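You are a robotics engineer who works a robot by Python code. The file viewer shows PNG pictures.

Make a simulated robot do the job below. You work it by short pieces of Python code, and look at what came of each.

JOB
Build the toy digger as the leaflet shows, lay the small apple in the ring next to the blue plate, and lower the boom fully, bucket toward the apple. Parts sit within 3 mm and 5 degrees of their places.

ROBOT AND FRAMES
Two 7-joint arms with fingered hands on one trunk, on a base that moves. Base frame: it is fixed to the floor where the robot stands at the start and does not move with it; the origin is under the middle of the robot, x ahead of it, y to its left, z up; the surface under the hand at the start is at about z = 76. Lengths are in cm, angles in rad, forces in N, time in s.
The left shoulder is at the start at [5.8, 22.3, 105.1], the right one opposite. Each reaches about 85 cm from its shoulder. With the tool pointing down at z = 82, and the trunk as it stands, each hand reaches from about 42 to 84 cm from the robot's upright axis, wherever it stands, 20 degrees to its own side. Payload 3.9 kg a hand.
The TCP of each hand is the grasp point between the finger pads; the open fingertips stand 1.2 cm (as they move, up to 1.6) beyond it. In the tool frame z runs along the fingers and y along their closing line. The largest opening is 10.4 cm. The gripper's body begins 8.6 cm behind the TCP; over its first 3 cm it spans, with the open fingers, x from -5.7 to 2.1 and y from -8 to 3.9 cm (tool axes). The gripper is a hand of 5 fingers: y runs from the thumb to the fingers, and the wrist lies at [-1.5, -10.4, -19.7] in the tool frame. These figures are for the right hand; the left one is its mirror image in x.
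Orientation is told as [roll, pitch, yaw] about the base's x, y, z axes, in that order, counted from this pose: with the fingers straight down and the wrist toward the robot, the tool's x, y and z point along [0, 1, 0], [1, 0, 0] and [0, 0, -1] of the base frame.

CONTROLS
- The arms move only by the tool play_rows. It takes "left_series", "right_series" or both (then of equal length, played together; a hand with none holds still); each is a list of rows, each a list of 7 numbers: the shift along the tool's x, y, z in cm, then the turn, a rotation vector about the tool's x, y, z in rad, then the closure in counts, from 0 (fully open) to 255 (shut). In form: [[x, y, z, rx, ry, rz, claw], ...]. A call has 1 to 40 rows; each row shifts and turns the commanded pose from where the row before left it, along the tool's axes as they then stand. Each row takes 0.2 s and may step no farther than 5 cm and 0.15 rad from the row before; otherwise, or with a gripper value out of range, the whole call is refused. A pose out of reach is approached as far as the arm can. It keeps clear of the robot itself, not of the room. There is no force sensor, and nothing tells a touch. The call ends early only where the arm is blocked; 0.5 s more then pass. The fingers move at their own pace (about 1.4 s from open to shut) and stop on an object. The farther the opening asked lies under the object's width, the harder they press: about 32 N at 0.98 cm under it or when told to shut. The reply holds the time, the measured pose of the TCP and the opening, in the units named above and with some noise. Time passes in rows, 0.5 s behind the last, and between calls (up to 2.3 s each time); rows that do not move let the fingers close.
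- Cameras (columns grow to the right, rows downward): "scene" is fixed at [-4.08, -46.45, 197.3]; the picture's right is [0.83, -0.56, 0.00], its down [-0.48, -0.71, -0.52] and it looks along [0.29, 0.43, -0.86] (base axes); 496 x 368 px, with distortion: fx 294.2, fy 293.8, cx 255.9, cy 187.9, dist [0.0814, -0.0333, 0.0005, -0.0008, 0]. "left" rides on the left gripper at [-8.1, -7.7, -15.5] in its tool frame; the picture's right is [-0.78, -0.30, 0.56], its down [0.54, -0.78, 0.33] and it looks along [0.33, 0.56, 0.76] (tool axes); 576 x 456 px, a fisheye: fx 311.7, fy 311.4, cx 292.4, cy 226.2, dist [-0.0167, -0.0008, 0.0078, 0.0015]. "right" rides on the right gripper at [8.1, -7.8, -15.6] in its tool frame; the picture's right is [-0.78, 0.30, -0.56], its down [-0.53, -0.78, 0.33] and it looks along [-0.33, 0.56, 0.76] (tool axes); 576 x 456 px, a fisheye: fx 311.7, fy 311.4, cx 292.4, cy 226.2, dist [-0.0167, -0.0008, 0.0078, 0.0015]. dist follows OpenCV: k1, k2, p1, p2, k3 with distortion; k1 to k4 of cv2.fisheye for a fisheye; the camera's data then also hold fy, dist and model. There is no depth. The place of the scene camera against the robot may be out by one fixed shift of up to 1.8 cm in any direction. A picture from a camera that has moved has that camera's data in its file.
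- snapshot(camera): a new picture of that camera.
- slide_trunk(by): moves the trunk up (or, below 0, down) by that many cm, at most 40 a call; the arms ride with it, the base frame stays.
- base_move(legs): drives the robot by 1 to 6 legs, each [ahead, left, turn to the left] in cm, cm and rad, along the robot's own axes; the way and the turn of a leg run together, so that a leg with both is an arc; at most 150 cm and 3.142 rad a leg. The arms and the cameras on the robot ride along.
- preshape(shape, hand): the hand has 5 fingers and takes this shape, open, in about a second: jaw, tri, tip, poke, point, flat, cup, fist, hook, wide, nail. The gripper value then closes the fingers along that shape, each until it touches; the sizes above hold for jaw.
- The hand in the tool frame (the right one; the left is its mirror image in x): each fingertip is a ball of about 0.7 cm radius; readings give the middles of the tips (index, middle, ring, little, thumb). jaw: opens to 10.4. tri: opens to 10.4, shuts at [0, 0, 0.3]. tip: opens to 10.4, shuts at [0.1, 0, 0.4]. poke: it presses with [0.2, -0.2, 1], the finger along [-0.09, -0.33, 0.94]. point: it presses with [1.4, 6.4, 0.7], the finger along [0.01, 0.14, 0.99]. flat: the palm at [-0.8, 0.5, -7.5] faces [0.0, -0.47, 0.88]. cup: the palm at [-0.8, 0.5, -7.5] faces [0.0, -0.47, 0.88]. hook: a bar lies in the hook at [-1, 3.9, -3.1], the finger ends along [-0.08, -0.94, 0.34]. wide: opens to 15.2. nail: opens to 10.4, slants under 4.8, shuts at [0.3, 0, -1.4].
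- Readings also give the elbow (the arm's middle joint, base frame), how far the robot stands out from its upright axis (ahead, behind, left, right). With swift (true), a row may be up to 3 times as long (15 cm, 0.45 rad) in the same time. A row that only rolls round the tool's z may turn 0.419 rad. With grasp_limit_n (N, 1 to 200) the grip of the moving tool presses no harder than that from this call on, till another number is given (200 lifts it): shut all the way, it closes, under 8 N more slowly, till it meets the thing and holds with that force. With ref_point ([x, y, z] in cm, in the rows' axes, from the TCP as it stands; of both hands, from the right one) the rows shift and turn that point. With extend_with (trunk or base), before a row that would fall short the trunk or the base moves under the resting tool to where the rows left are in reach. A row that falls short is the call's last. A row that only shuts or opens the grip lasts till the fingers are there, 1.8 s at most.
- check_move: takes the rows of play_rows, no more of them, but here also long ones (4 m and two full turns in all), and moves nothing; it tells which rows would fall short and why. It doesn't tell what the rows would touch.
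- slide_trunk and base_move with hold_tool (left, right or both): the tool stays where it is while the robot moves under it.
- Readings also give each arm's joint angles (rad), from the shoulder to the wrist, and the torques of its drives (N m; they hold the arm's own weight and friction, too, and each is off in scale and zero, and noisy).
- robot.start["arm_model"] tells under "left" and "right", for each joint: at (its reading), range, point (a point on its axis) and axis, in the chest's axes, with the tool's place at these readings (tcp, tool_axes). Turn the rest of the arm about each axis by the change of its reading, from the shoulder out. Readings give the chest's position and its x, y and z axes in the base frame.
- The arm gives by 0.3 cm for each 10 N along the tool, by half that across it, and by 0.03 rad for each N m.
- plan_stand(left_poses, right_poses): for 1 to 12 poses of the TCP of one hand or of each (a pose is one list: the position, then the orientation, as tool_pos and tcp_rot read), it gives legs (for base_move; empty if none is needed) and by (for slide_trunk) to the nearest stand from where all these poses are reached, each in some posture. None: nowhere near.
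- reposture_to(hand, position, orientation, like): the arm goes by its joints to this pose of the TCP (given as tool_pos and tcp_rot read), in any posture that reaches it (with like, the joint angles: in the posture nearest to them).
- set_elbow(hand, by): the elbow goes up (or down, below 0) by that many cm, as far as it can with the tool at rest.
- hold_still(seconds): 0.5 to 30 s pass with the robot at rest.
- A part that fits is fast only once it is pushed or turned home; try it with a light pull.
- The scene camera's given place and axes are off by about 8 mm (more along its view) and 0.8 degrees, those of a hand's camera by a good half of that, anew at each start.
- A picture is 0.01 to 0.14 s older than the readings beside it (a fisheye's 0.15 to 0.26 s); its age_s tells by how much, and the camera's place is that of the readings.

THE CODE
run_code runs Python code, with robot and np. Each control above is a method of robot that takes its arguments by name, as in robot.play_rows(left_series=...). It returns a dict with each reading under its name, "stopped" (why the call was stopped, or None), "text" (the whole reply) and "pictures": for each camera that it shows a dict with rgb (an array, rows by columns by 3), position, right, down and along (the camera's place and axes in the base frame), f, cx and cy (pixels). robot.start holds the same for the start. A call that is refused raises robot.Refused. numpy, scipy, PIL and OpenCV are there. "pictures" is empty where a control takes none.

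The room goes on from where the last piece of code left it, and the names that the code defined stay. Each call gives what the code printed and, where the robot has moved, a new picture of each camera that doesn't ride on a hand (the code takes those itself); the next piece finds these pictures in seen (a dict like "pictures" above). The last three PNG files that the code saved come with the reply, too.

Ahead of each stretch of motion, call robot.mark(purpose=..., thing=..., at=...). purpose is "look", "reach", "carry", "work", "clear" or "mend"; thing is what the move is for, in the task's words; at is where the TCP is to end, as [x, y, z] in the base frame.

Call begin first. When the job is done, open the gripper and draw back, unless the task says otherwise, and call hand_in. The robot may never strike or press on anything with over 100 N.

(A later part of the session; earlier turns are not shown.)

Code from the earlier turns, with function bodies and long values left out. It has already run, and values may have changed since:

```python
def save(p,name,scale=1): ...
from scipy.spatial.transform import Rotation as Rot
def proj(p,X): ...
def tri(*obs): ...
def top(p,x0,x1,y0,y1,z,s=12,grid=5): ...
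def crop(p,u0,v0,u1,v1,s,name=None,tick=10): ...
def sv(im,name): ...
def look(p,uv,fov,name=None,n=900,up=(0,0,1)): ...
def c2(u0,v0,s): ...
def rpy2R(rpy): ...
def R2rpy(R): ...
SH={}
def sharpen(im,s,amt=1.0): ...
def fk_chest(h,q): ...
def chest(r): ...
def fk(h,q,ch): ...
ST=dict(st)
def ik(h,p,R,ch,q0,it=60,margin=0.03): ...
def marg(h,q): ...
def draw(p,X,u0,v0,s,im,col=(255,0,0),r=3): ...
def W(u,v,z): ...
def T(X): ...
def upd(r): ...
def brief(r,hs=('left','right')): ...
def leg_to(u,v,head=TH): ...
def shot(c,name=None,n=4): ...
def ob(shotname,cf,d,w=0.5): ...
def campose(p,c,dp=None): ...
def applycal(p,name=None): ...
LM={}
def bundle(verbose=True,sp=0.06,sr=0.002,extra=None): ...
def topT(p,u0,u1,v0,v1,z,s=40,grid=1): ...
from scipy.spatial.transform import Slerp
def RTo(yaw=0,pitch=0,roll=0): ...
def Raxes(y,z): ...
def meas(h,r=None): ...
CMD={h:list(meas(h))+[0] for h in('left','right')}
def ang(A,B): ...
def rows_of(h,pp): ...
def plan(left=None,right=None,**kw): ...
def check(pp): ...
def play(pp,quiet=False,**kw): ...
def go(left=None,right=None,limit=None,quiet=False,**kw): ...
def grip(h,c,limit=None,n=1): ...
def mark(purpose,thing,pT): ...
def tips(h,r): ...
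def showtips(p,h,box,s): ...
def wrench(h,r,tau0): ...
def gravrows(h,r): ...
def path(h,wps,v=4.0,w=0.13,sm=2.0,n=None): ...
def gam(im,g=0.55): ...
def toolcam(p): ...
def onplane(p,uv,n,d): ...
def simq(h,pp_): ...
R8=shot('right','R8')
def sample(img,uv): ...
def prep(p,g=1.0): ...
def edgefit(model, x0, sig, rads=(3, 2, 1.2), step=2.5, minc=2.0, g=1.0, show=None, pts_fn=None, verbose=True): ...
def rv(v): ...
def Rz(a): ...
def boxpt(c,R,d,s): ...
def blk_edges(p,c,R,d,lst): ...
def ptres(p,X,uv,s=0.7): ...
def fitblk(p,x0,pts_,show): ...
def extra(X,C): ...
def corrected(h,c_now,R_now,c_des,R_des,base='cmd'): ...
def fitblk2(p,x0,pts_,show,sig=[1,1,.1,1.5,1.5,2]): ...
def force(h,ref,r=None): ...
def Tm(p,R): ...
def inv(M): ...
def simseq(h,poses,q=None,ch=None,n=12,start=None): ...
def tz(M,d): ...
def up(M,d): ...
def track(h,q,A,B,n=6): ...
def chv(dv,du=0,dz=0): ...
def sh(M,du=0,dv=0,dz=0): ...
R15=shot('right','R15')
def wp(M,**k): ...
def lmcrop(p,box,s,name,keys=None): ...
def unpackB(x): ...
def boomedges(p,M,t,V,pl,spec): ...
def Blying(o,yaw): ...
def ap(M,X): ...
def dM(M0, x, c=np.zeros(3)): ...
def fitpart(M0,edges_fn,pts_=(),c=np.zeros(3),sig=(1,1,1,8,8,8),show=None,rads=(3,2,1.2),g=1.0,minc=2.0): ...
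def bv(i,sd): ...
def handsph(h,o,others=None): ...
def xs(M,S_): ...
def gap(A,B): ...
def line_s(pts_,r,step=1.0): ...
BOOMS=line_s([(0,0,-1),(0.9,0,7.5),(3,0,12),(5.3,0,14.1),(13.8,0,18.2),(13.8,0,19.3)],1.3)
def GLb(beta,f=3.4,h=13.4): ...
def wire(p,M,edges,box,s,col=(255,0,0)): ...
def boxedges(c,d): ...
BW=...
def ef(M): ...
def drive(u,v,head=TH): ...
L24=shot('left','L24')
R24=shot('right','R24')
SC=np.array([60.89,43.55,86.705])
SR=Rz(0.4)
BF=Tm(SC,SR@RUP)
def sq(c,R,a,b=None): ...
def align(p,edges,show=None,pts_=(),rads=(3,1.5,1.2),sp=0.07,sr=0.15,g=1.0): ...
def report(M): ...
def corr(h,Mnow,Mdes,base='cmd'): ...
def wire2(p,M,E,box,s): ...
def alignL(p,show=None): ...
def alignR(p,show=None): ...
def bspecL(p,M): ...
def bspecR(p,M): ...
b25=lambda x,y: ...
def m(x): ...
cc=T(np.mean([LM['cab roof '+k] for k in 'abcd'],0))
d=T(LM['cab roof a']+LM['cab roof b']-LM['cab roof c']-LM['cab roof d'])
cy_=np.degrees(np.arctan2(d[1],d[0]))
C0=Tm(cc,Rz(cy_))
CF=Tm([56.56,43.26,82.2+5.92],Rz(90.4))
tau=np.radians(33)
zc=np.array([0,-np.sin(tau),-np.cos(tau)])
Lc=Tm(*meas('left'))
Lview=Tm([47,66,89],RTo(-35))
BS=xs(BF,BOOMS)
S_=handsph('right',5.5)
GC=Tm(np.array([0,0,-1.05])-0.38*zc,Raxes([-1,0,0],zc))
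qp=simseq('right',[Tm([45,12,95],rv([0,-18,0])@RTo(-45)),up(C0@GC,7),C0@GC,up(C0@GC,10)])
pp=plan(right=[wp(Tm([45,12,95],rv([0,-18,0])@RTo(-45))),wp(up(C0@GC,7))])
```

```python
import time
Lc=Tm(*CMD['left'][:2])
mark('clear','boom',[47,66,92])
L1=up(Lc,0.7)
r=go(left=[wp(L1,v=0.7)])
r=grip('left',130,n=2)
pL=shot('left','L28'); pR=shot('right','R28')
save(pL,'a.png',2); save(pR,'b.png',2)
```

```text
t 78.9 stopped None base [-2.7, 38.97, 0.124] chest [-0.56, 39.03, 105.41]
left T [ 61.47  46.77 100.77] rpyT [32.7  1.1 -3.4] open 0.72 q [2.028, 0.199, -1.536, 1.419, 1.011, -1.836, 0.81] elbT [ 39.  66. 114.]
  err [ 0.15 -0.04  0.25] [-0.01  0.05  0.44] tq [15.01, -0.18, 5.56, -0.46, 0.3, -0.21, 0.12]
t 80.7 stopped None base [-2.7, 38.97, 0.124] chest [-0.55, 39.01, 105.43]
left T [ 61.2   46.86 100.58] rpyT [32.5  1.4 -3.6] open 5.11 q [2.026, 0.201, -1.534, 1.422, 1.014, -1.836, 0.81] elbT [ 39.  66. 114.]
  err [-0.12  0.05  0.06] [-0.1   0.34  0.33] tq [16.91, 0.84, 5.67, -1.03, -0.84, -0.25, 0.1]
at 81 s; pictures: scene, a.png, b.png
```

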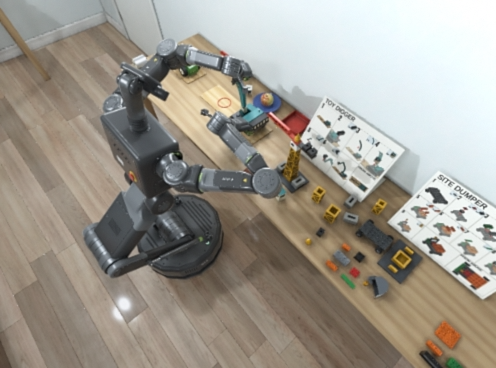

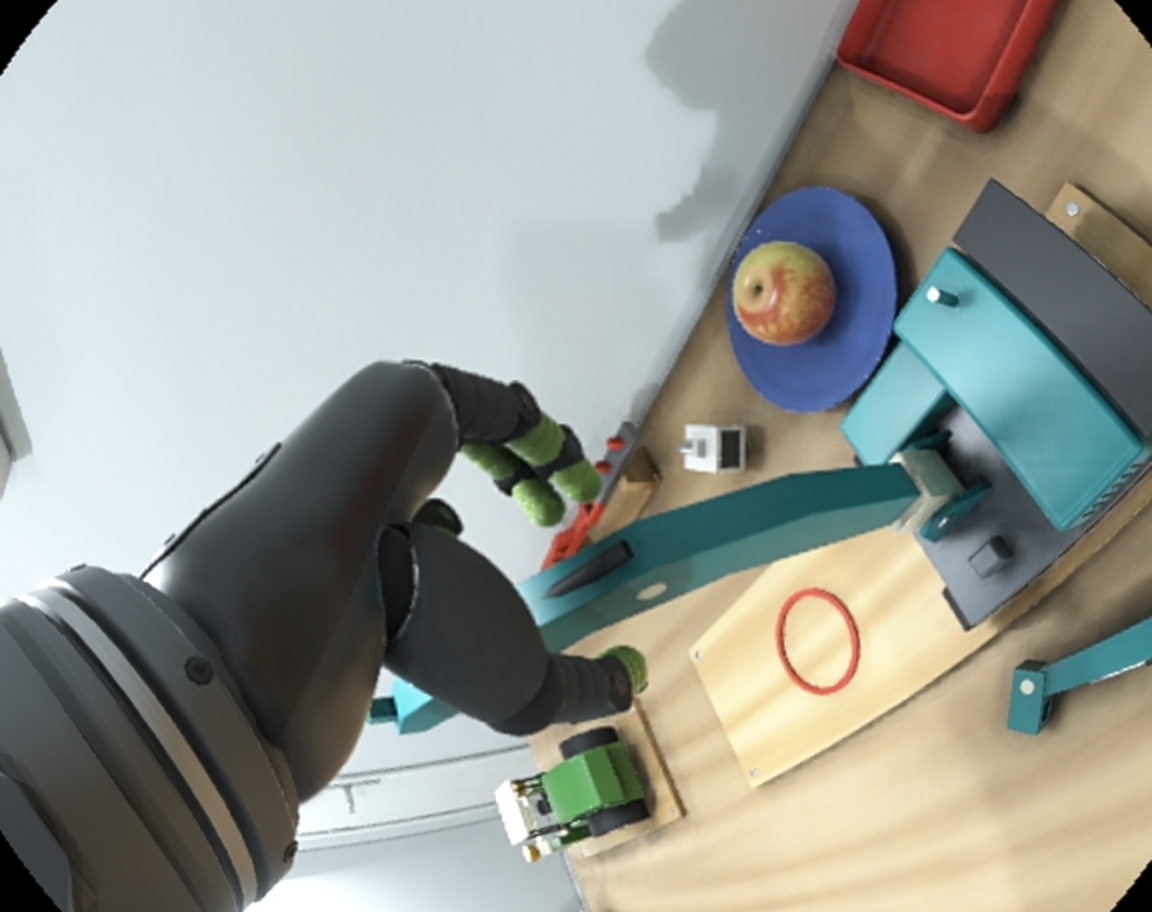

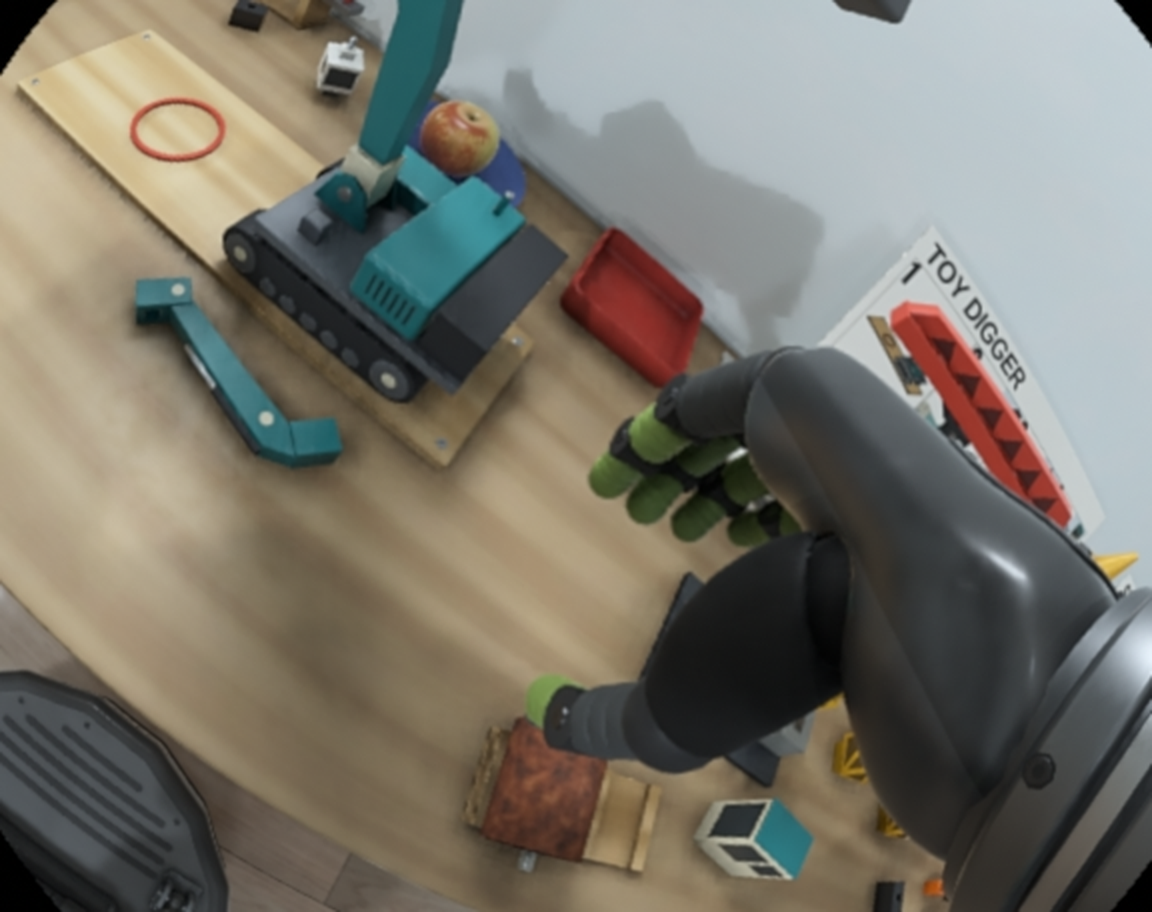

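```python
im=wire(pL,BF,BW,(150,180,520,400),3); sv(im,'a.png') if im is not None else None
im=wire(pR,BF,BW,(100,0,300,150),6); sv(im,'b.png') if im is not None else None
Lc=Tm(*CMD['left'][:2])
La=tz(Lc,-6); Lb=sh(La,-13,4,0)
Lview=Tm([46,70,89],RTo(-35))
simseq('left',[La,Lb,Lview])
Pk=C0@GC; Pl=CF@GC
print(Pk,Pl)
Rc=Tm(*CMD['right'][:2])
print(ST['right_joint angles'], robot.start['arm_model']['right'])
```

```text
left tcp [ 61.  44. 106.] q [ 2.1   0.09 -1.5   1.27  1.05 -1.86  0.74] marg 0.14 err 0.000 dq 0.15 elb [ 39.  62. 117.] wr [ 50.  35. 123.]
left tcp [ 48.  48. 106.] q [ 2.29  0.31 -1.56  1.85  1.37 -1.98  1.11] marg 0.03 err 0.000 dq 0.58 elb [ 35.  69. 121.] wr [ 37.  39. 123.]
left tcp [46. 70. 89.] q [ 1.83  1.48 -1.53  2.11  1.63 -1.03  0.02] marg 0.08 err 0.000 dq 1.17 elb [ 13.  93. 105.] wr [ 38.  77. 109.]
[[ 0.81092431 -0.25509353  0.52662041 42.53975662]
 [-0.21393944 -0.96691638 -0.13893389 -3.18425638]
 [ 0.54463904  0.         -0.83867057 80.87266025]
 [ 0.          0.          0.          1.        ]] [[ 0.83865013  0.00698126  0.54462576 56.35304221]
 [ 0.00585498 -0.99997563  0.00380227 43.25855514]
 [ 0.54463904  0.         -0.83867057 87.38869482]
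 [ 0.          0.          0.          1.        ]]
[1.965, 0.955, -1.395, 2.48, -1.929, 1.553, -1.759] {'at': [2.12249, 0.17558, -1.20358, 1.75388, -1.77919, 1.92318, -1.64829], 'range': [[-1.15192, 2.96706], [-0.40143, 2.56563], [-2.56563, 2.56563], [0.03491, 2.51327], [-2.86234, 2.86234], [-2.00713, 2.00713], [-3.00197, 3.00197]], 'point': [[3.9, -15.57, 0.02], [3.9, -22.52, 0.01], [12.14, -24.24, 5.08], [31.26, -26.43, 17.71], [30.94, -17.4, 21.7], [26.79, 1.83, 27.72], [30.79, 1.84, 23.94]], 'axis': [[0.0003, -1.0, -0.002], [0.5249, 0.0019, -0.8511], [0.8381, -0.1755, 0.5165], [-0.5432, -0.3553, 0.7607], [-0.2017, 0.9348, 0.2925], [-0.685, 0.0788, -0.7242], [0.7266, 0.0025, -0.687]], 'slides': [False, False, False, False, False, False, False], 'tcp': [40.38, 3.39, 10.02], 'tool_axes': [[-0.0008, 1.0, 0.0028], [0.986, 0.0003, 0.1668], [0.1668, 0.0029, -0.986]]}
at 81 s; pictures: a.png, b.png
```

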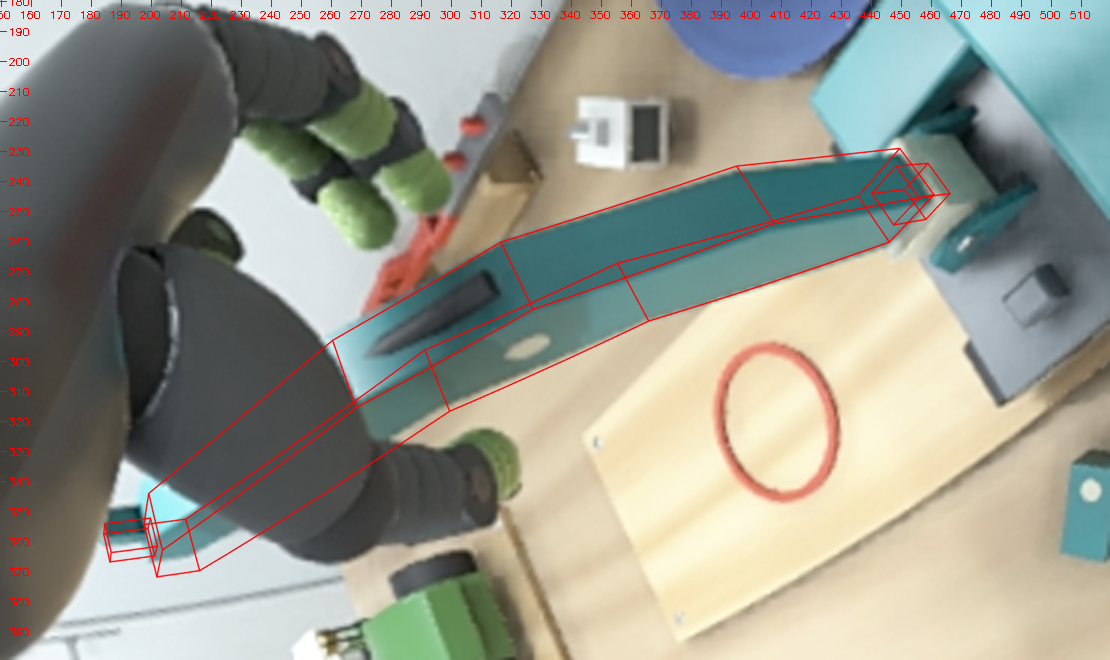

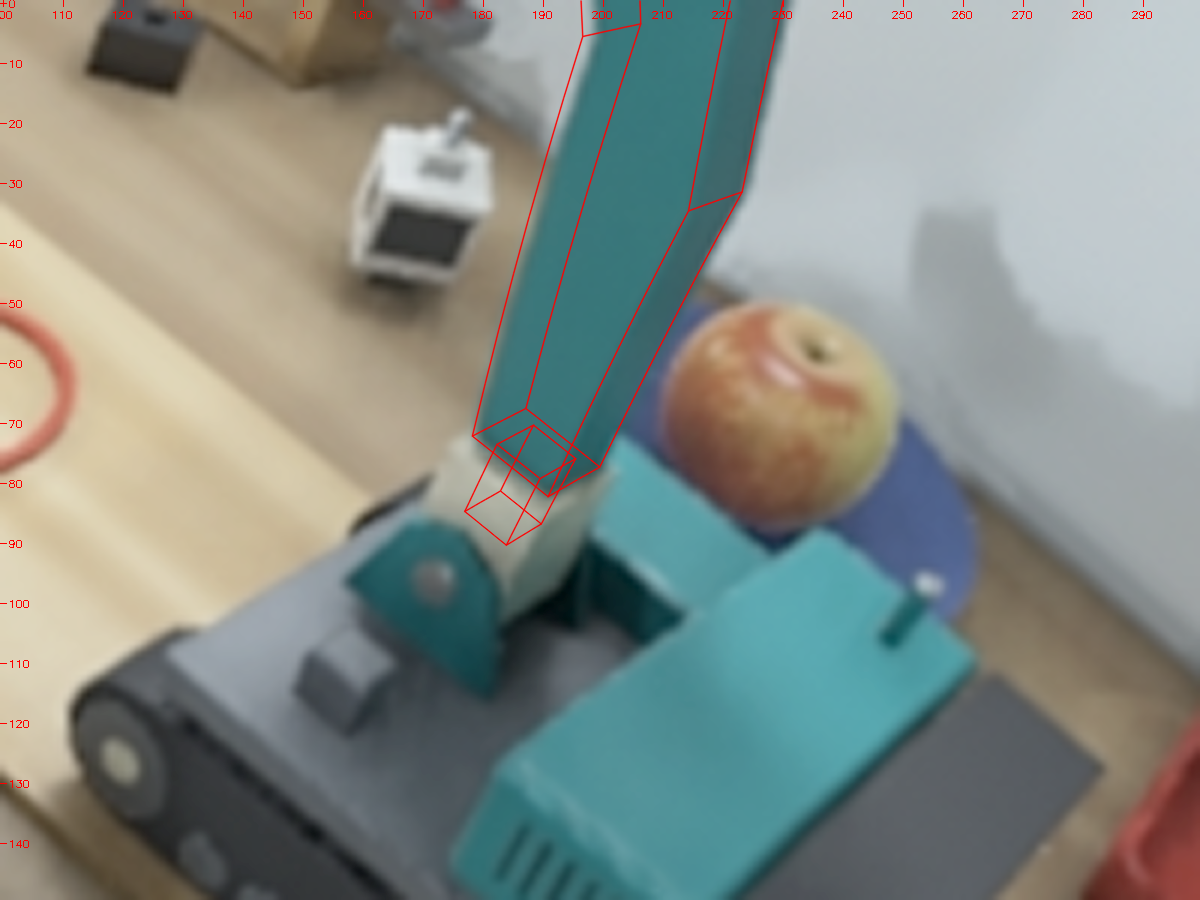

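```python
def mixR(A,B,t): 
    return Slerp([0,1],Rot.from_matrix([A[:3,:3],B[:3,:3]]))(t).as_matrix()
Lview=Tm([45,71,89],RTo(-35))
La=tz(Lc,-6)
Lb=Tm([50,48,105.5],mixR(La,Lview,0.15))
Lb2=Tm([45,60,98],mixR(La,Lview,0.6))
pp=plan(left=[wp(La,v=3),wp(Lb),wp(Lb2),wp(Lview)])
check(pp)
print(len(pp['left']), pp['left'][0])
print(np.array(BOOMS).shape, np.array(handsph('left',5.1)).shape)
for x in pp['left']:
    M=Tm(x[0],x[1]); print(np.round(x[0],1), gap(xs(M,handsph('left',5.1,None)),xs(BF,BOOMS)))
```

```text
[15] every row is in reach
left fingertips at the last pose, as now bent (base frame): [[38.4, 73.6, 88.6], [39.2, 75.1, 88.6], [36.6, 78.4, 94.5], [37.0, 79.5, 95.2], [33.0, 77.4, 88.7]]
15 (array([ 61.29862714,  46.38866771, 101.17023258]), array([[ 0.06690796,  0.99753038,  0.02136494],
       [ 0.83921473, -0.06784518,  0.53955136],
       [ 0.53966838, -0.0181705 , -0.84168157]]), 130)
(35, 4) (35, 4)
[ 61.3  46.4 101.2] (1.0, 16, 18)
[ 61.3  45.3 102.9] (2.4, 16, 19)
[ 60.4  44.4 104.8] (4.1, 4, 20)
[ 58.   44.8 105.5] (3.7, 4, 20)
[ 54.5  46.2 105.5] (3.8, 4, 20)
[ 51.4  47.8 105.2] (5.3, 4, 23)
[ 49.2  50.2 104.1] (6.0, 9, 26)
[ 47.8  53.2 102.3] (5.7, 10, 28)
[ 46.6  56.2 100.4] (5.8, 14, 34)
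[45.5 59.2 98.4] (7.1, 14, 31)
[45.  62.2 96.2] (9.1, 14, 31)
[45.  65.1 93.8] (11.5, 14, 31)
[45.  68.1 91.4] (14.5, 14, 31)
[45.  70.2 89.7] (16.4, 21, 31)
[45. 71. 89.] (17.1, 21, 31)
at 81 s; pictures: scene
```

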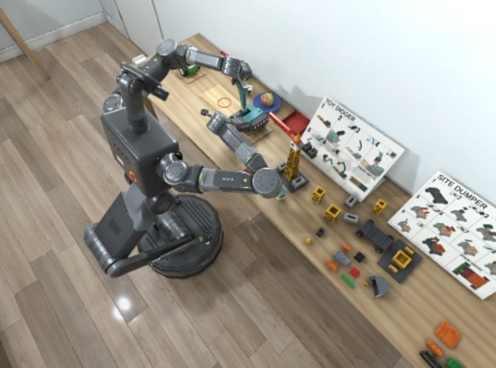

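```python
mark('clear','boom',Lview[:3,3])
r=play(pp)
pL=shot('left','L29')
save(pL,'a.png',2)
```

```text
t 84.7 stopped None base [-2.7, 38.97, 0.124] chest [-0.69, 39.25, 105.38]
left T [44.98 70.95 89.02] rpyT [ -0.3   0.  -34.8] open 5.11 q [1.894, 1.515, -1.587, 2.129, 1.648, -1.037, 0.014] elbT [ 12.  94. 105.]
  err [-0.02 -0.05  0.02] [-0.23  0.16  0.21] tq [6.45, -2.44, 6.4, 0.04, -0.09, 0.59, 0.14]
at 85 s; pictures: scene, a.png
```

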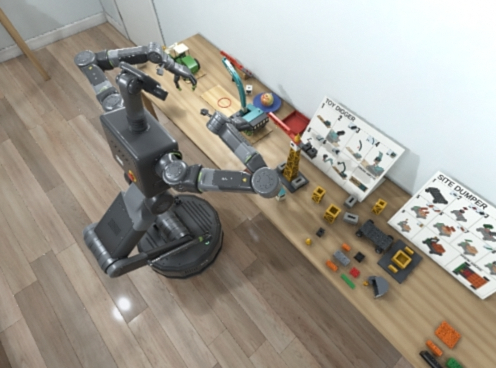

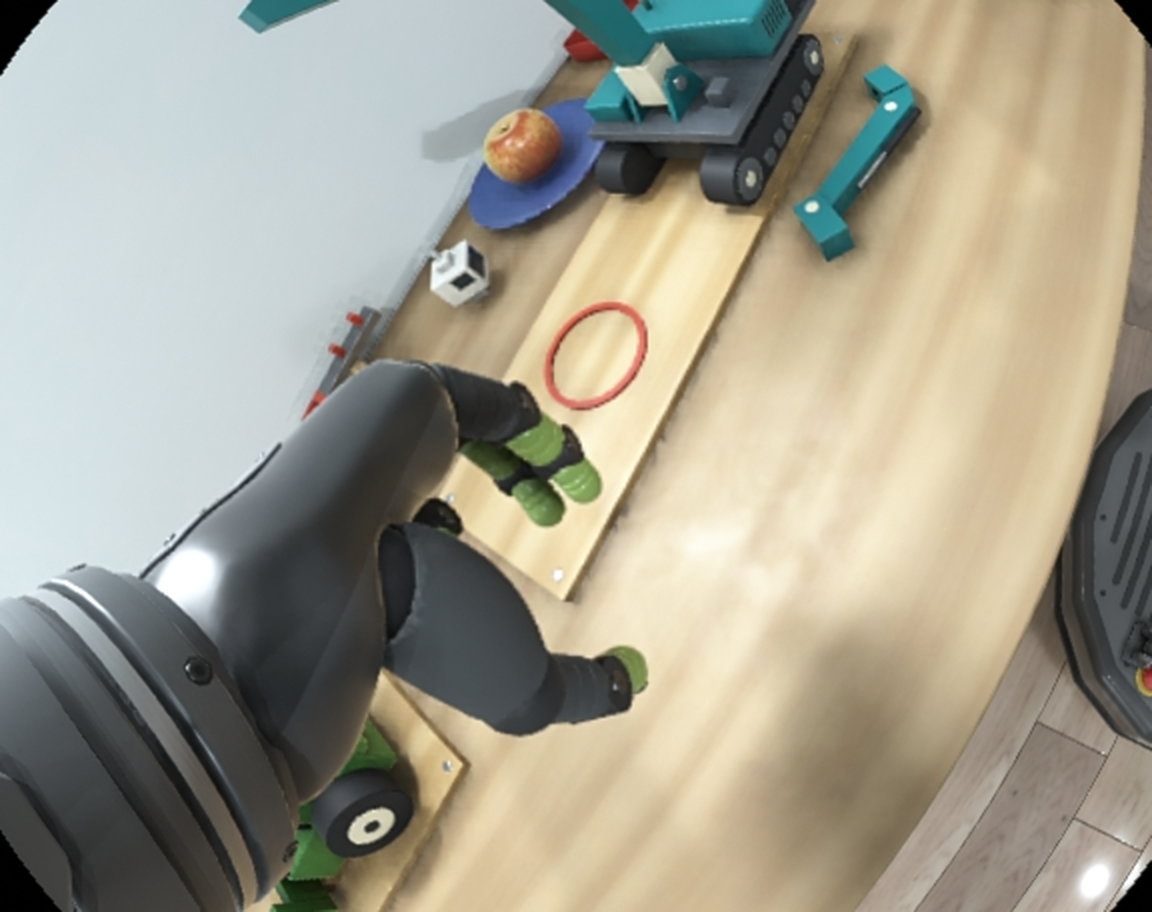

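```python
from PIL import Image
ims=[]
for k in ['L29','R28','R24','L24','R8','R15']:
    try:
        im=topT(SH[k],42,56,31,53,77.7,s=30,grid=2); ims.append(im); print(k,type(im), getattr(im,'size',None), np.round(T(SH[k]['position']),1))
    except Exception as e: print(k,e)
def cat(ims,ax=1):
    A=[np.array(i) for i in ims]; 
    h=max(a.shape[0] for a in A); w=max(a.shape[1] for a in A)
    A=[np.pad(a,((0,h-a.shape[0] if ax==1 else 0),(0,w-a.shape[1] if ax==0 else 0),(0,0))) for a in A]
    return Image.fromarray(np.concatenate(A,ax))
cat([cat(ims[:2]),cat(ims[2:4]),cat(ims[4:6])],0).save('a.png')
```

```text
L29 <class 'numpy.ndarray'> 831600 [ 33.3  68.3 105.4]
R28 <class 'numpy.ndarray'> 831600 [ 32.5  31.  109.1]
R24 <class 'numpy.ndarray'> 831600 [ 32.6  31.  109.1]
L24 <class 'numpy.ndarray'> 831600 [ 53.1  30.8 115.2]
R8 <class 'numpy.ndarray'> 831600 [ 53.5  40.8 104.4]
R15 <class 'numpy.ndarray'> 831600 [ 51.3  43.  109. ]
at 85 s; pictures: a.png
```

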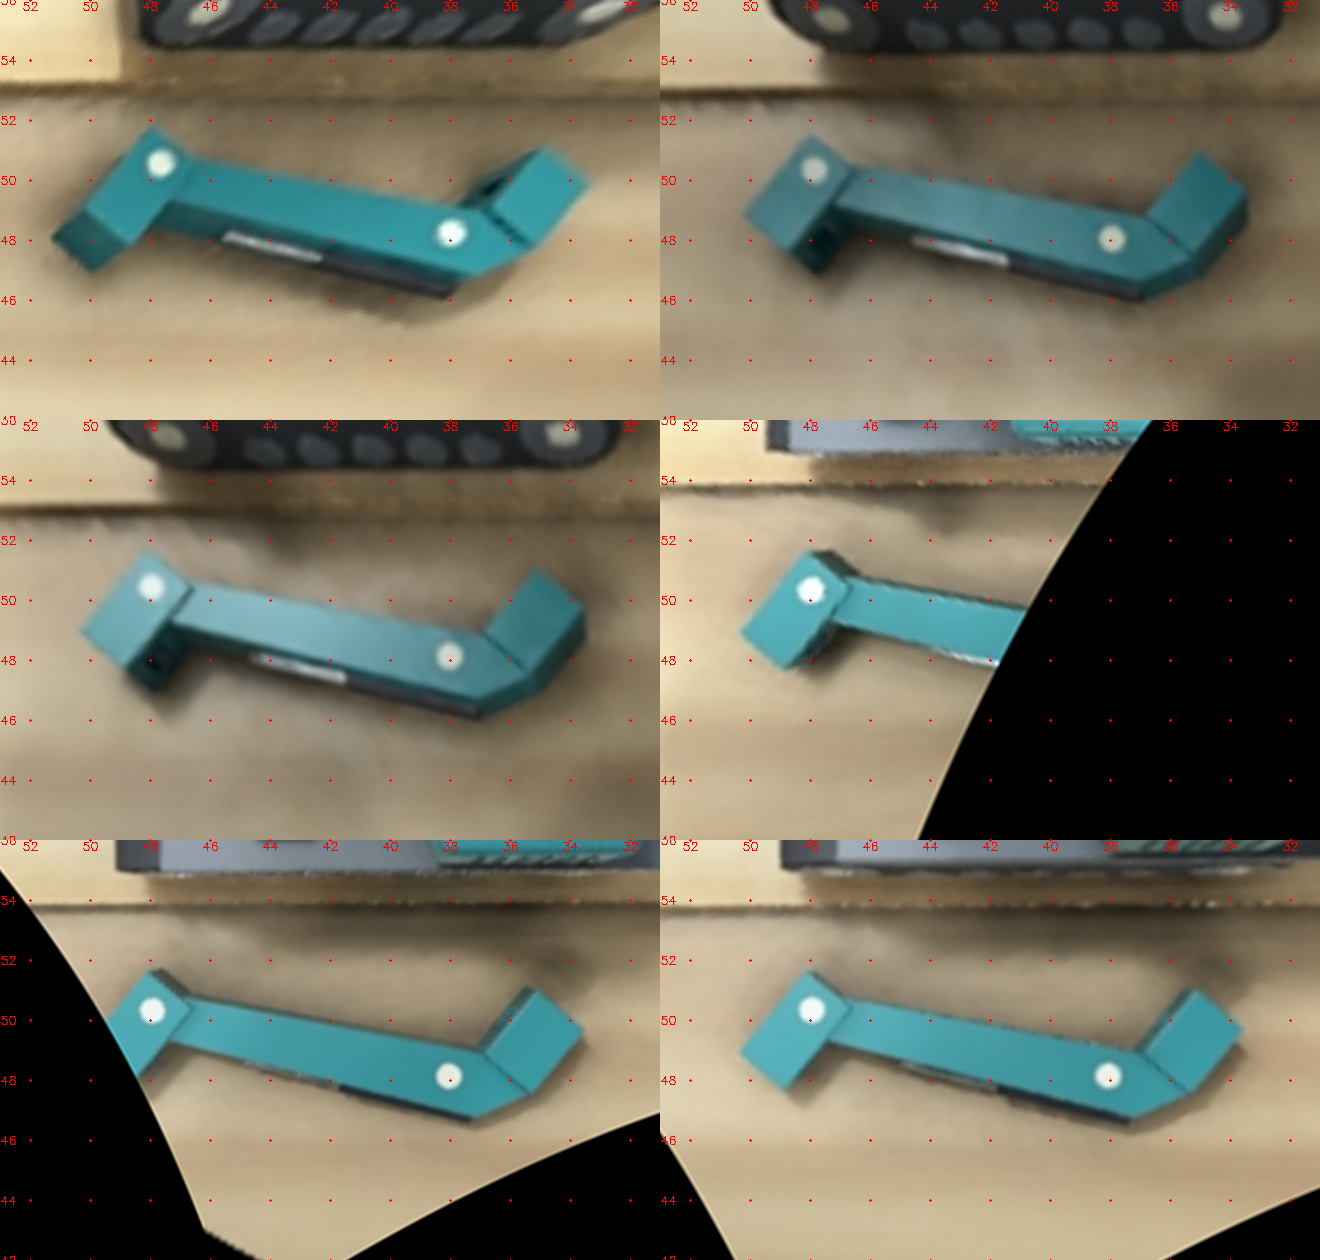

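```python
def pw(p,X):  # table point -> pixel
    X=np.array(X,float)
    return np.array(proj(p,W(*X))).reshape(-1)[:2]
def boxof(p,pts,m=8):
    uv=np.array([pw(p,x) for x in pts]); a=uv.min(0)-m; b=uv.max(0)+m
    return [int(a[0]),int(a[1]),int(b[0]),int(b[1])]
stp=[(51.5,48,77.7),(48.9,50.3,77.7),(47.6,48.8,75.7),(50.9,35.1,77.7),(49.5,33.6,77.7),(46.5,37,75.7),(51,35,75.7)]
for k,n in zip(['L29','R24','R15'],['a.png','b.png','c.png']):
    b=boxof(SH[k],stp); print(k,b); crop(SH[k],*b,9,n)
```

```text
L29 [389, 24, 469, 132]
R24 [58, 131, 176, 239]
R15 [25, 301, 192, 418]
at 85 s; pictures: a.png, b.png, c.png
```

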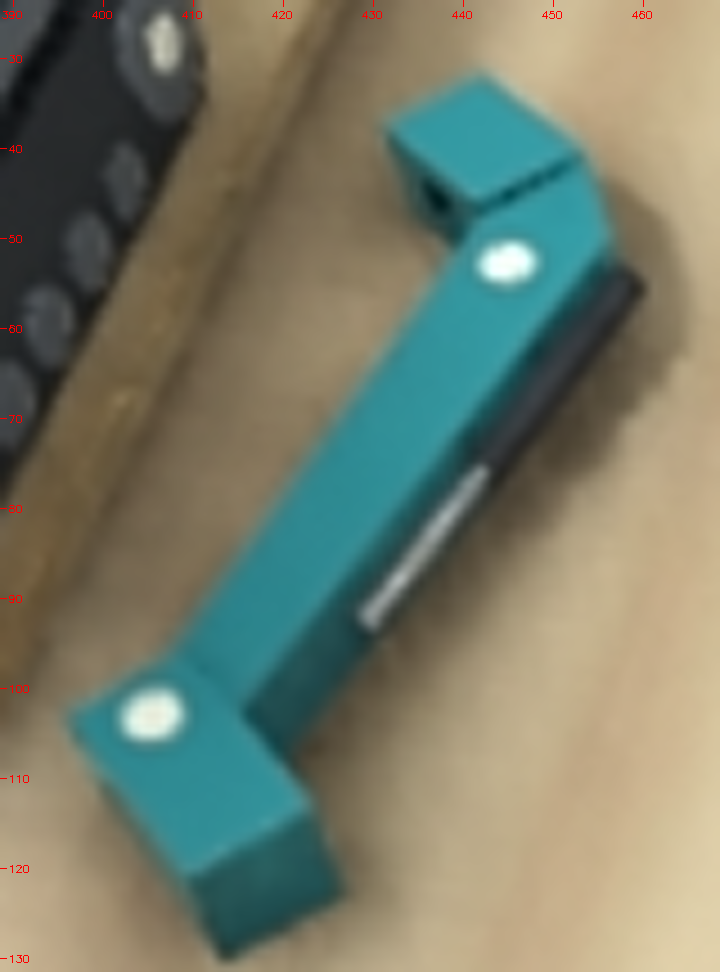

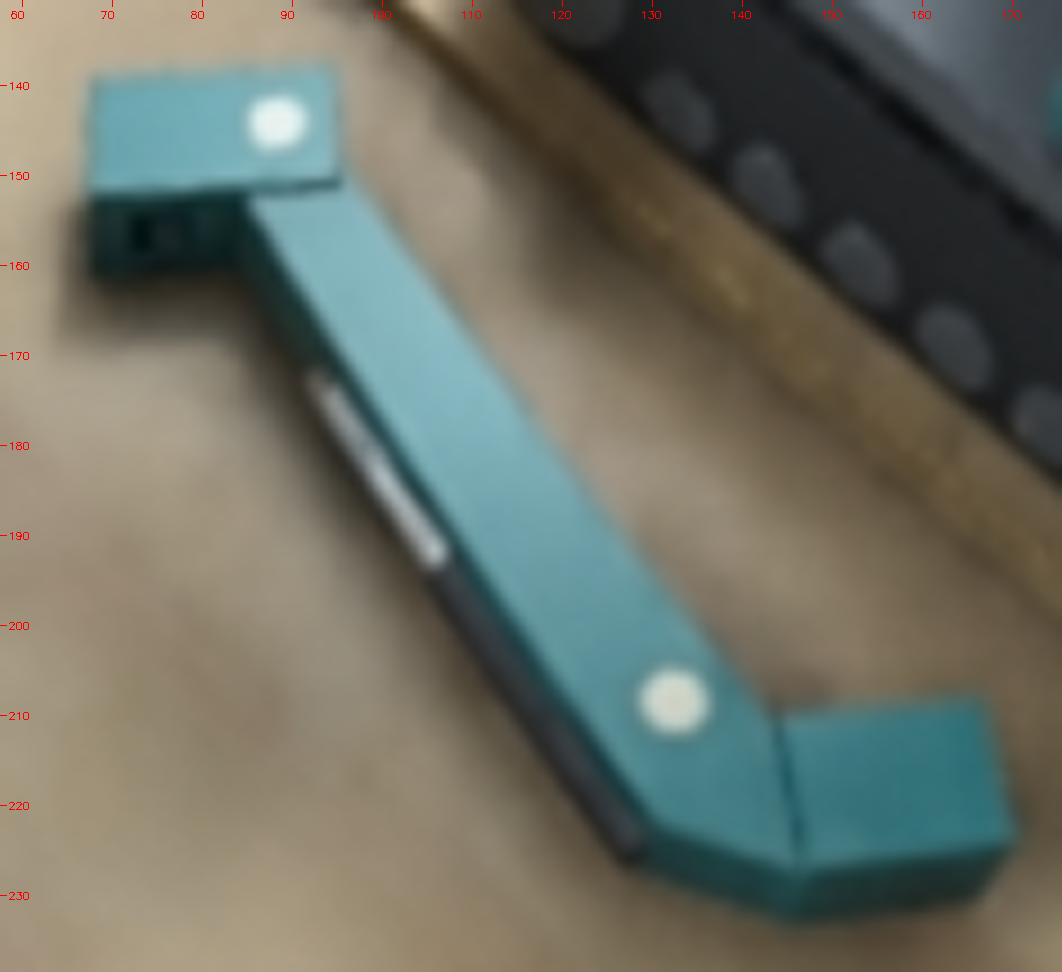

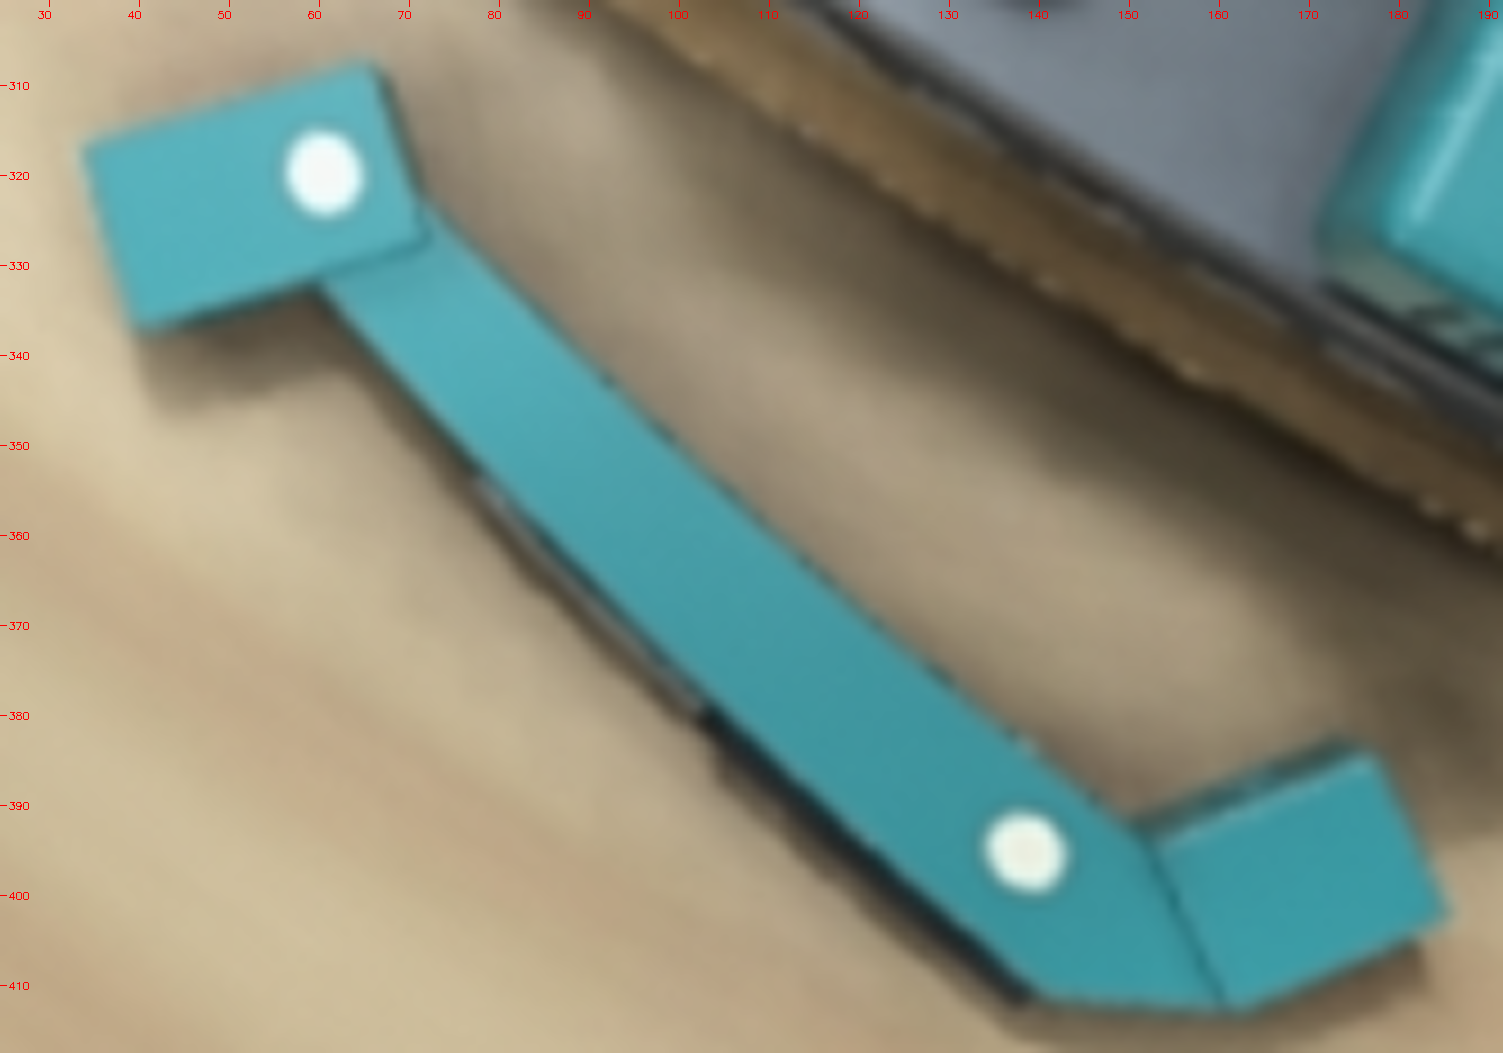

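```python
def short(x,d=0):
    if isinstance(x,dict): return 'dict'+str(list(x.keys())[:12])
    if isinstance(x,np.ndarray): return 'arr'+str(x.shape)+(str(np.round(x,2)) if x.size<7 else '')
    if isinstance(x,(list,tuple)): return type(x).__name__+'%d['%len(x)+', '.join(short(y,d+1) for y in x[:4])+']'
    return repr(x)
try: print(short(ef(BF)))
except Exception as e: print(e)
print(short(BW))
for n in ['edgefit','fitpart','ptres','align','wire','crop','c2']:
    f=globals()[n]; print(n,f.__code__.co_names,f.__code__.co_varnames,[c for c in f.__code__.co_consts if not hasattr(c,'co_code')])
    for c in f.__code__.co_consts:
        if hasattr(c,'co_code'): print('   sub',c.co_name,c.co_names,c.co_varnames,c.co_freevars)
print(short(SH['L29']), list(SH['L29'].keys()))
print(c2(25,301,9)(0,0), c2(25,301,9)(900,900))
```

```text
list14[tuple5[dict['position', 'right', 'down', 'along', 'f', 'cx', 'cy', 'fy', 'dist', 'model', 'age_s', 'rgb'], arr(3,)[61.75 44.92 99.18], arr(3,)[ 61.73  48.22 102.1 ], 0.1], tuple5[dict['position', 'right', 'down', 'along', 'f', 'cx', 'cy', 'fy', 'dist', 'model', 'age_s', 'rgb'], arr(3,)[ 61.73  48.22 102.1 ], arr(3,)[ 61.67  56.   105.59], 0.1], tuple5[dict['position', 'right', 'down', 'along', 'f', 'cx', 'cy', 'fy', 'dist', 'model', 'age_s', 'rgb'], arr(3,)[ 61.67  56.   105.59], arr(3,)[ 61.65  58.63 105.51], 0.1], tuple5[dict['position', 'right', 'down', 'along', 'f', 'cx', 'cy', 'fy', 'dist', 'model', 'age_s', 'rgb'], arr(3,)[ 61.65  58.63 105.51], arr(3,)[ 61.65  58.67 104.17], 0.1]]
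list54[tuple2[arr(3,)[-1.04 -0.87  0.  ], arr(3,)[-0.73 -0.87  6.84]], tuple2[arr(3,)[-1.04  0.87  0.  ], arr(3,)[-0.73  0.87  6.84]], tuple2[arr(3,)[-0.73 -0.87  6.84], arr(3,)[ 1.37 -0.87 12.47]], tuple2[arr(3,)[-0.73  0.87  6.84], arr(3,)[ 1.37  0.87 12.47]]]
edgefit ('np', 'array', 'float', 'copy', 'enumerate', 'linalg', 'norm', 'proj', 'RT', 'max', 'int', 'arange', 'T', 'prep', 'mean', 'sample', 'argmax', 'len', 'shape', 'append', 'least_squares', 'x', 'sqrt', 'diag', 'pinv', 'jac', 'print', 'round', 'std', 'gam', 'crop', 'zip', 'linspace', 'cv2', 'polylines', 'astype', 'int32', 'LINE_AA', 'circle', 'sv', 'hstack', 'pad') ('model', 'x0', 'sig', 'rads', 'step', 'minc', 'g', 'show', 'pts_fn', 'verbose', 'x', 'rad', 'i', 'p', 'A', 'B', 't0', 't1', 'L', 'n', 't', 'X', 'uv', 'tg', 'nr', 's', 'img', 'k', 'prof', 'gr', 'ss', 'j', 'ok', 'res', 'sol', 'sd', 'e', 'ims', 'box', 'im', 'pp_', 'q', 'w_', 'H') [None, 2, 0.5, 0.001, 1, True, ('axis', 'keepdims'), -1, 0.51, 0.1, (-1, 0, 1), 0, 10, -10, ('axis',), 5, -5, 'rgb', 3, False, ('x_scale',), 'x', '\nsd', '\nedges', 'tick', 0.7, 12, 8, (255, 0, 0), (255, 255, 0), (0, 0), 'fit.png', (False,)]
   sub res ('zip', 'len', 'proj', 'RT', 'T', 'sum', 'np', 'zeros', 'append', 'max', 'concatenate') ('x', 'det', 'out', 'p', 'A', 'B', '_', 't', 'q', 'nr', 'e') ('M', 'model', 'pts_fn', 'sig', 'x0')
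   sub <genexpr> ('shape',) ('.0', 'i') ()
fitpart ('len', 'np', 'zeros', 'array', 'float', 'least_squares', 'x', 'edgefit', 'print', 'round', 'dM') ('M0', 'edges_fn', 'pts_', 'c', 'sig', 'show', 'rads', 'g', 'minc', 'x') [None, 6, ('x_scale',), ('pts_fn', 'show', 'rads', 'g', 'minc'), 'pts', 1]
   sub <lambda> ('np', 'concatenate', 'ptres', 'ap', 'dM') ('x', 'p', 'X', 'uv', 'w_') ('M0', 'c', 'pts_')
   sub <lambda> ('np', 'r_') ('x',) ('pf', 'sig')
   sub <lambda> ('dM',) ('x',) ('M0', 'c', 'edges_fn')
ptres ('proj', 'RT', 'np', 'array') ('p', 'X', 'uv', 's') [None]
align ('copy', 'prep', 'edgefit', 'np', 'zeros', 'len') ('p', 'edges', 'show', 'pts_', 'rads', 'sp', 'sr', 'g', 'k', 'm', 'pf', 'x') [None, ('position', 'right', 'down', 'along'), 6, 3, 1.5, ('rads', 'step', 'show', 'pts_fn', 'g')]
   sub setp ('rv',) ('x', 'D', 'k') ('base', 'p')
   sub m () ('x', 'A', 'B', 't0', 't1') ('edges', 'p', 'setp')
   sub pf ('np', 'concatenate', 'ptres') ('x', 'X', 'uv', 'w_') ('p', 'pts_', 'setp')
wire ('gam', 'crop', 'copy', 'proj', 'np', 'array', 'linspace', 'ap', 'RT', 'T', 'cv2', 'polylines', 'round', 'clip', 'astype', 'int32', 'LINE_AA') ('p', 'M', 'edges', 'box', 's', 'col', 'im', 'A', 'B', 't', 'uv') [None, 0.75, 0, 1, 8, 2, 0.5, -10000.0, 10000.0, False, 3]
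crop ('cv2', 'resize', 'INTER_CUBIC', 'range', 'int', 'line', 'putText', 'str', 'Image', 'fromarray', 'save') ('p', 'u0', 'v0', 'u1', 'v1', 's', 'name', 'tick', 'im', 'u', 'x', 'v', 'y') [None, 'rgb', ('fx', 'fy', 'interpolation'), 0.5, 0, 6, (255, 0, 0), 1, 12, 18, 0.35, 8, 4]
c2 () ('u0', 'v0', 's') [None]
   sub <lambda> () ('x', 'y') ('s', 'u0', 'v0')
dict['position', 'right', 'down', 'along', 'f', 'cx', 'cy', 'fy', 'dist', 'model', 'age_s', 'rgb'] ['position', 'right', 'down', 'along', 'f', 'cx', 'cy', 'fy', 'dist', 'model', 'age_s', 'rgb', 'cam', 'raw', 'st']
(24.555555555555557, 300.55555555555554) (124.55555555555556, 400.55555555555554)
at 85 s; pictures: none, as the robot has not moved
```

```python
from scipy.optimize import least_squares
def Slying(u,v,z,phi):
    f=np.array([np.cos(phi),np.sin(phi),0]); l=np.array([0,0,-1.]); h=np.cross(f,l)
    return Tm([u,v,z],np.c_[f,l,h])
# shape params
names=['L','H','tb','ts','kf','kh','f0','f1','h0','h1','fs','hs','d1f','d1h','d2f','d2h']
def spts(s):
    L,H,tb,ts,kf,kh,f0,f1,h0,h1,fs,hs,d1f,d1h,d2f,d2h=s
    D={}
    for sd,sg in (('r',-1),('l',1)):
        D['A'+sd]=(0,sg*tb,0); D['B'+sd]=(0,sg*tb,H); D['C'+sd]=(L,sg*tb,H); D['D'+sd]=(L,sg*tb,0)
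        D['c'+sd]=(L,sg*ts,H); D['d'+sd]=(L,sg*ts,0)
        D['K'+sd]=(kf,sg*ts,kh); D['S'+sd]=(fs,sg*ts,h1); D['U'+sd]=(f0,sg*ts,hs)
        D['E'+sd]=(f0,sg*tb,h0); D['F'+sd]=(f1,sg*tb,h0); D['G'+sd]=(f1,sg*tb,h1); D['H'+sd]=(f0,sg*tb,h1)
        D['p'+sd]=(d1f,sg*(ts+0.05),d1h); D['q'+sd]=(d2f,sg*(tb+0.05),d2h)
    return {k:np.array(v,float) for k,v in D.items()}
o15=c2(25,301,9); o24=c2(58,131,9); o29=c2(389,24,9)
OBS=[('R15',o15,dict(Ar=(1372,755),Br=(1452,915),Cr=(1230,1012),Dr=(1150,850),Kr=(1035,997),Sr=(318,283),Ur=(425,203),Er=(372,62),Fr=(80,152),Gr=(140,335),Hr=(432,240),qr=(324,173),pr=(1025,851))),
('R24',o24,dict(Ar=(982,695),Br=(1020,842),Cr=(803,868),Dr=(778,712),Bl=(975,900),Cl=(795,925),Kr=(655,822),Er=(333,65),Fr=(93,75),Gr=(88,195),Hr=(342,180),Gl=(90,277),qr=(277,123),pr=(675,701))),
('L29',o29,dict(Ar=(383,125),Br=(482,72),Cr=(586,152),Dr=(474,208),Kr=(617,250),Er=(66,718),Fr=(187,878),Gr=(312,806),Hr=(178,657),Fl=(223,962),Gl=(345,892),qr=(152,714),pr=(507,262)))]
x0=np.array([50.9,35.1,76.7,np.arctan2(.65,-.76), 2.5,2,1,.8,4.5,1,8,11.5,-10,-8.3,9.3,-8.7,4,-.5,8.8,-9.3, 0,0,0,0,0,0])
def mk(x,k):
    i={'R15':None,'R24':20,'L29':23}.get(k)
    M=Slying(*x[:4])
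    if i is not None: M=sh(M,*x[i:i+3])
    return M
def pf(x):
    P=spts(x[4:20]); out=[]
    for k,o,d in OBS:
        M=mk(x,k)
        for n,uv in d.items(): out.append((pw(SH[k],ap(M,P[n]))-np.array(o(*uv)))/0.6)
    out.append([(x[2]-x[6]-75.7)/0.1]); out.append(x[20:26]/0.12)
    return np.concatenate(out)
sol=least_squares(pf,x0); x=sol.x
print(np.round(x[:4],2),np.degrees(x[3]),dict(zip(names,np.round(x[4:20],2))),np.round(x[20:],2),np.std(sol.fun))
def sm_(x):
    P=spts(x[4:20]); E=[]
    spec={'R15':['Br Cr','Ar Br','cr Kr','Er Fr','Fr Gr','dr Ur','Kr Sr'],
          'R24':['Ar Br','Ar Dr','Br Cr','Bl Cl','Er Fr','Fr Gr','dr Ur','Kr Sr','cr Kr','Er Hr','Gr Gl'],
          'L29':['Ar Br','Br Cr','Ar Dr','cr Kr','dr Ur','Kr Sr','Er Fr','Fr Gr','Fl Gl','Gr Gl','Er Hr']}
    for k,l in spec.items():
        M=mk(x,k)
        for e in l:
            a,b=e.split(); E.append((SH[k],ap(M,P[a]),ap(M,P[b]),0.12,0.88))
    return E
xe=edgefit(sm_,x,np.r_[1,1,1,.2,np.ones(16),np.ones(6)*.2],rads=(1.5,1.2),pts_fn=lambda x:pf(x),show=[(SH['R15'],(25,301,192,418),4),(SH['R24'],(58,131,176,239),5),(SH['L29'],(389,24,469,132),5)])
print(dict(zip(names,np.round(xe[4:20],2))))
```

```text
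[50.99 35.13 76.75  2.46] 140.8301982724958 {'L': np.float64(2.77), 'H': np.float64(2.06), 'tb': np.float64(0.93), 'ts': np.float64(0.7), 'kf': np.float64(4.67), 'kh': np.float64(1.11), 'f0': np.float64(7.68), 'f1': np.float64(11.22), 'h0': np.float64(-10.44), 'h1': np.float64(-8.5), 'fs': np.float64(9.09), 'hs': np.float64(-8.92), 'd1f': np.float64(4.03), 'd1h': np.float64(-0.43), 'd2f': np.float64(8.57), 'd2h': np.float64(-9.47)} [ 0.06  0.    0.05  0.11 -0.09  0.09] 0.5588354131249783
x [ 51.002  35.126  76.775   2.457   2.778   2.074   0.94    0.749   4.639   1.113   7.72   11.283 -10.465  -8.491   9.073  -8.934   4.056  -0.431   8.59
  -9.461   0.031  -0.004   0.034   0.136  -0.121   0.042] 
sd [0.016 0.025 0.068 0.005 0.025 0.019 0.017 0.028 0.033 0.036 0.063 0.064 0.052 0.055 0.061 0.062 0.046 0.046 0.074 0.061 0.045 0.03  0.052 0.042 0.06  0.055] 
edges [(8, -0.08, 0.08), (6, -0.01, 0.09), (6, -0.04, 0.05), (10, 0.16, 0.08), (6, 0.13, 0.11), (32, 0.11, 0.19), (34, -0.01, 0.17), (5, -0.07, 0.1), (6, 0.0, 0.1), (7, 0.07, 0.14), (6, -0.1, 0.08), (8, -0.06, 0.11), (4, 0.39, 0.24), (24, -0.07, 0.19), (25, 0.13, 0.16), (5, -0.04, 0.1), (3, 0.48, 0.08), (1, -0.11, 0.0), (3, 0.11, 0.05), (4, 0.06, 0.05), (3, -0.05, 0.12), (2, -0.08, 0.0), (18, 0.04, 0.13), (20, 0.07, 0.12), (6, 0.06, 0.13), (4, -0.11, 0.07), (4, -0.01, 0.12), (3, 0.01, 0.16), (3, 0.05, 0.13)]
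{'L': np.float64(2.78), 'H': np.float64(2.07), 'tb': np.float64(0.94), 'ts': np.float64(0.75), 'kf': np.float64(4.64), 'kh': np.float64(1.11), 'f0': np.float64(7.72), 'f1': np.float64(11.28), 'h0': np.float64(-10.47), 'h1': np.float64(-8.49), 'fs': np.float64(9.07), 'hs': np.float64(-8.93), 'd1f': np.float64(4.06), 'd1h': np.float64(-0.43), 'd2f': np.float64(8.59), 'd2h': np.float64(-9.46)}
at 85 s; pictures: fit.png
```

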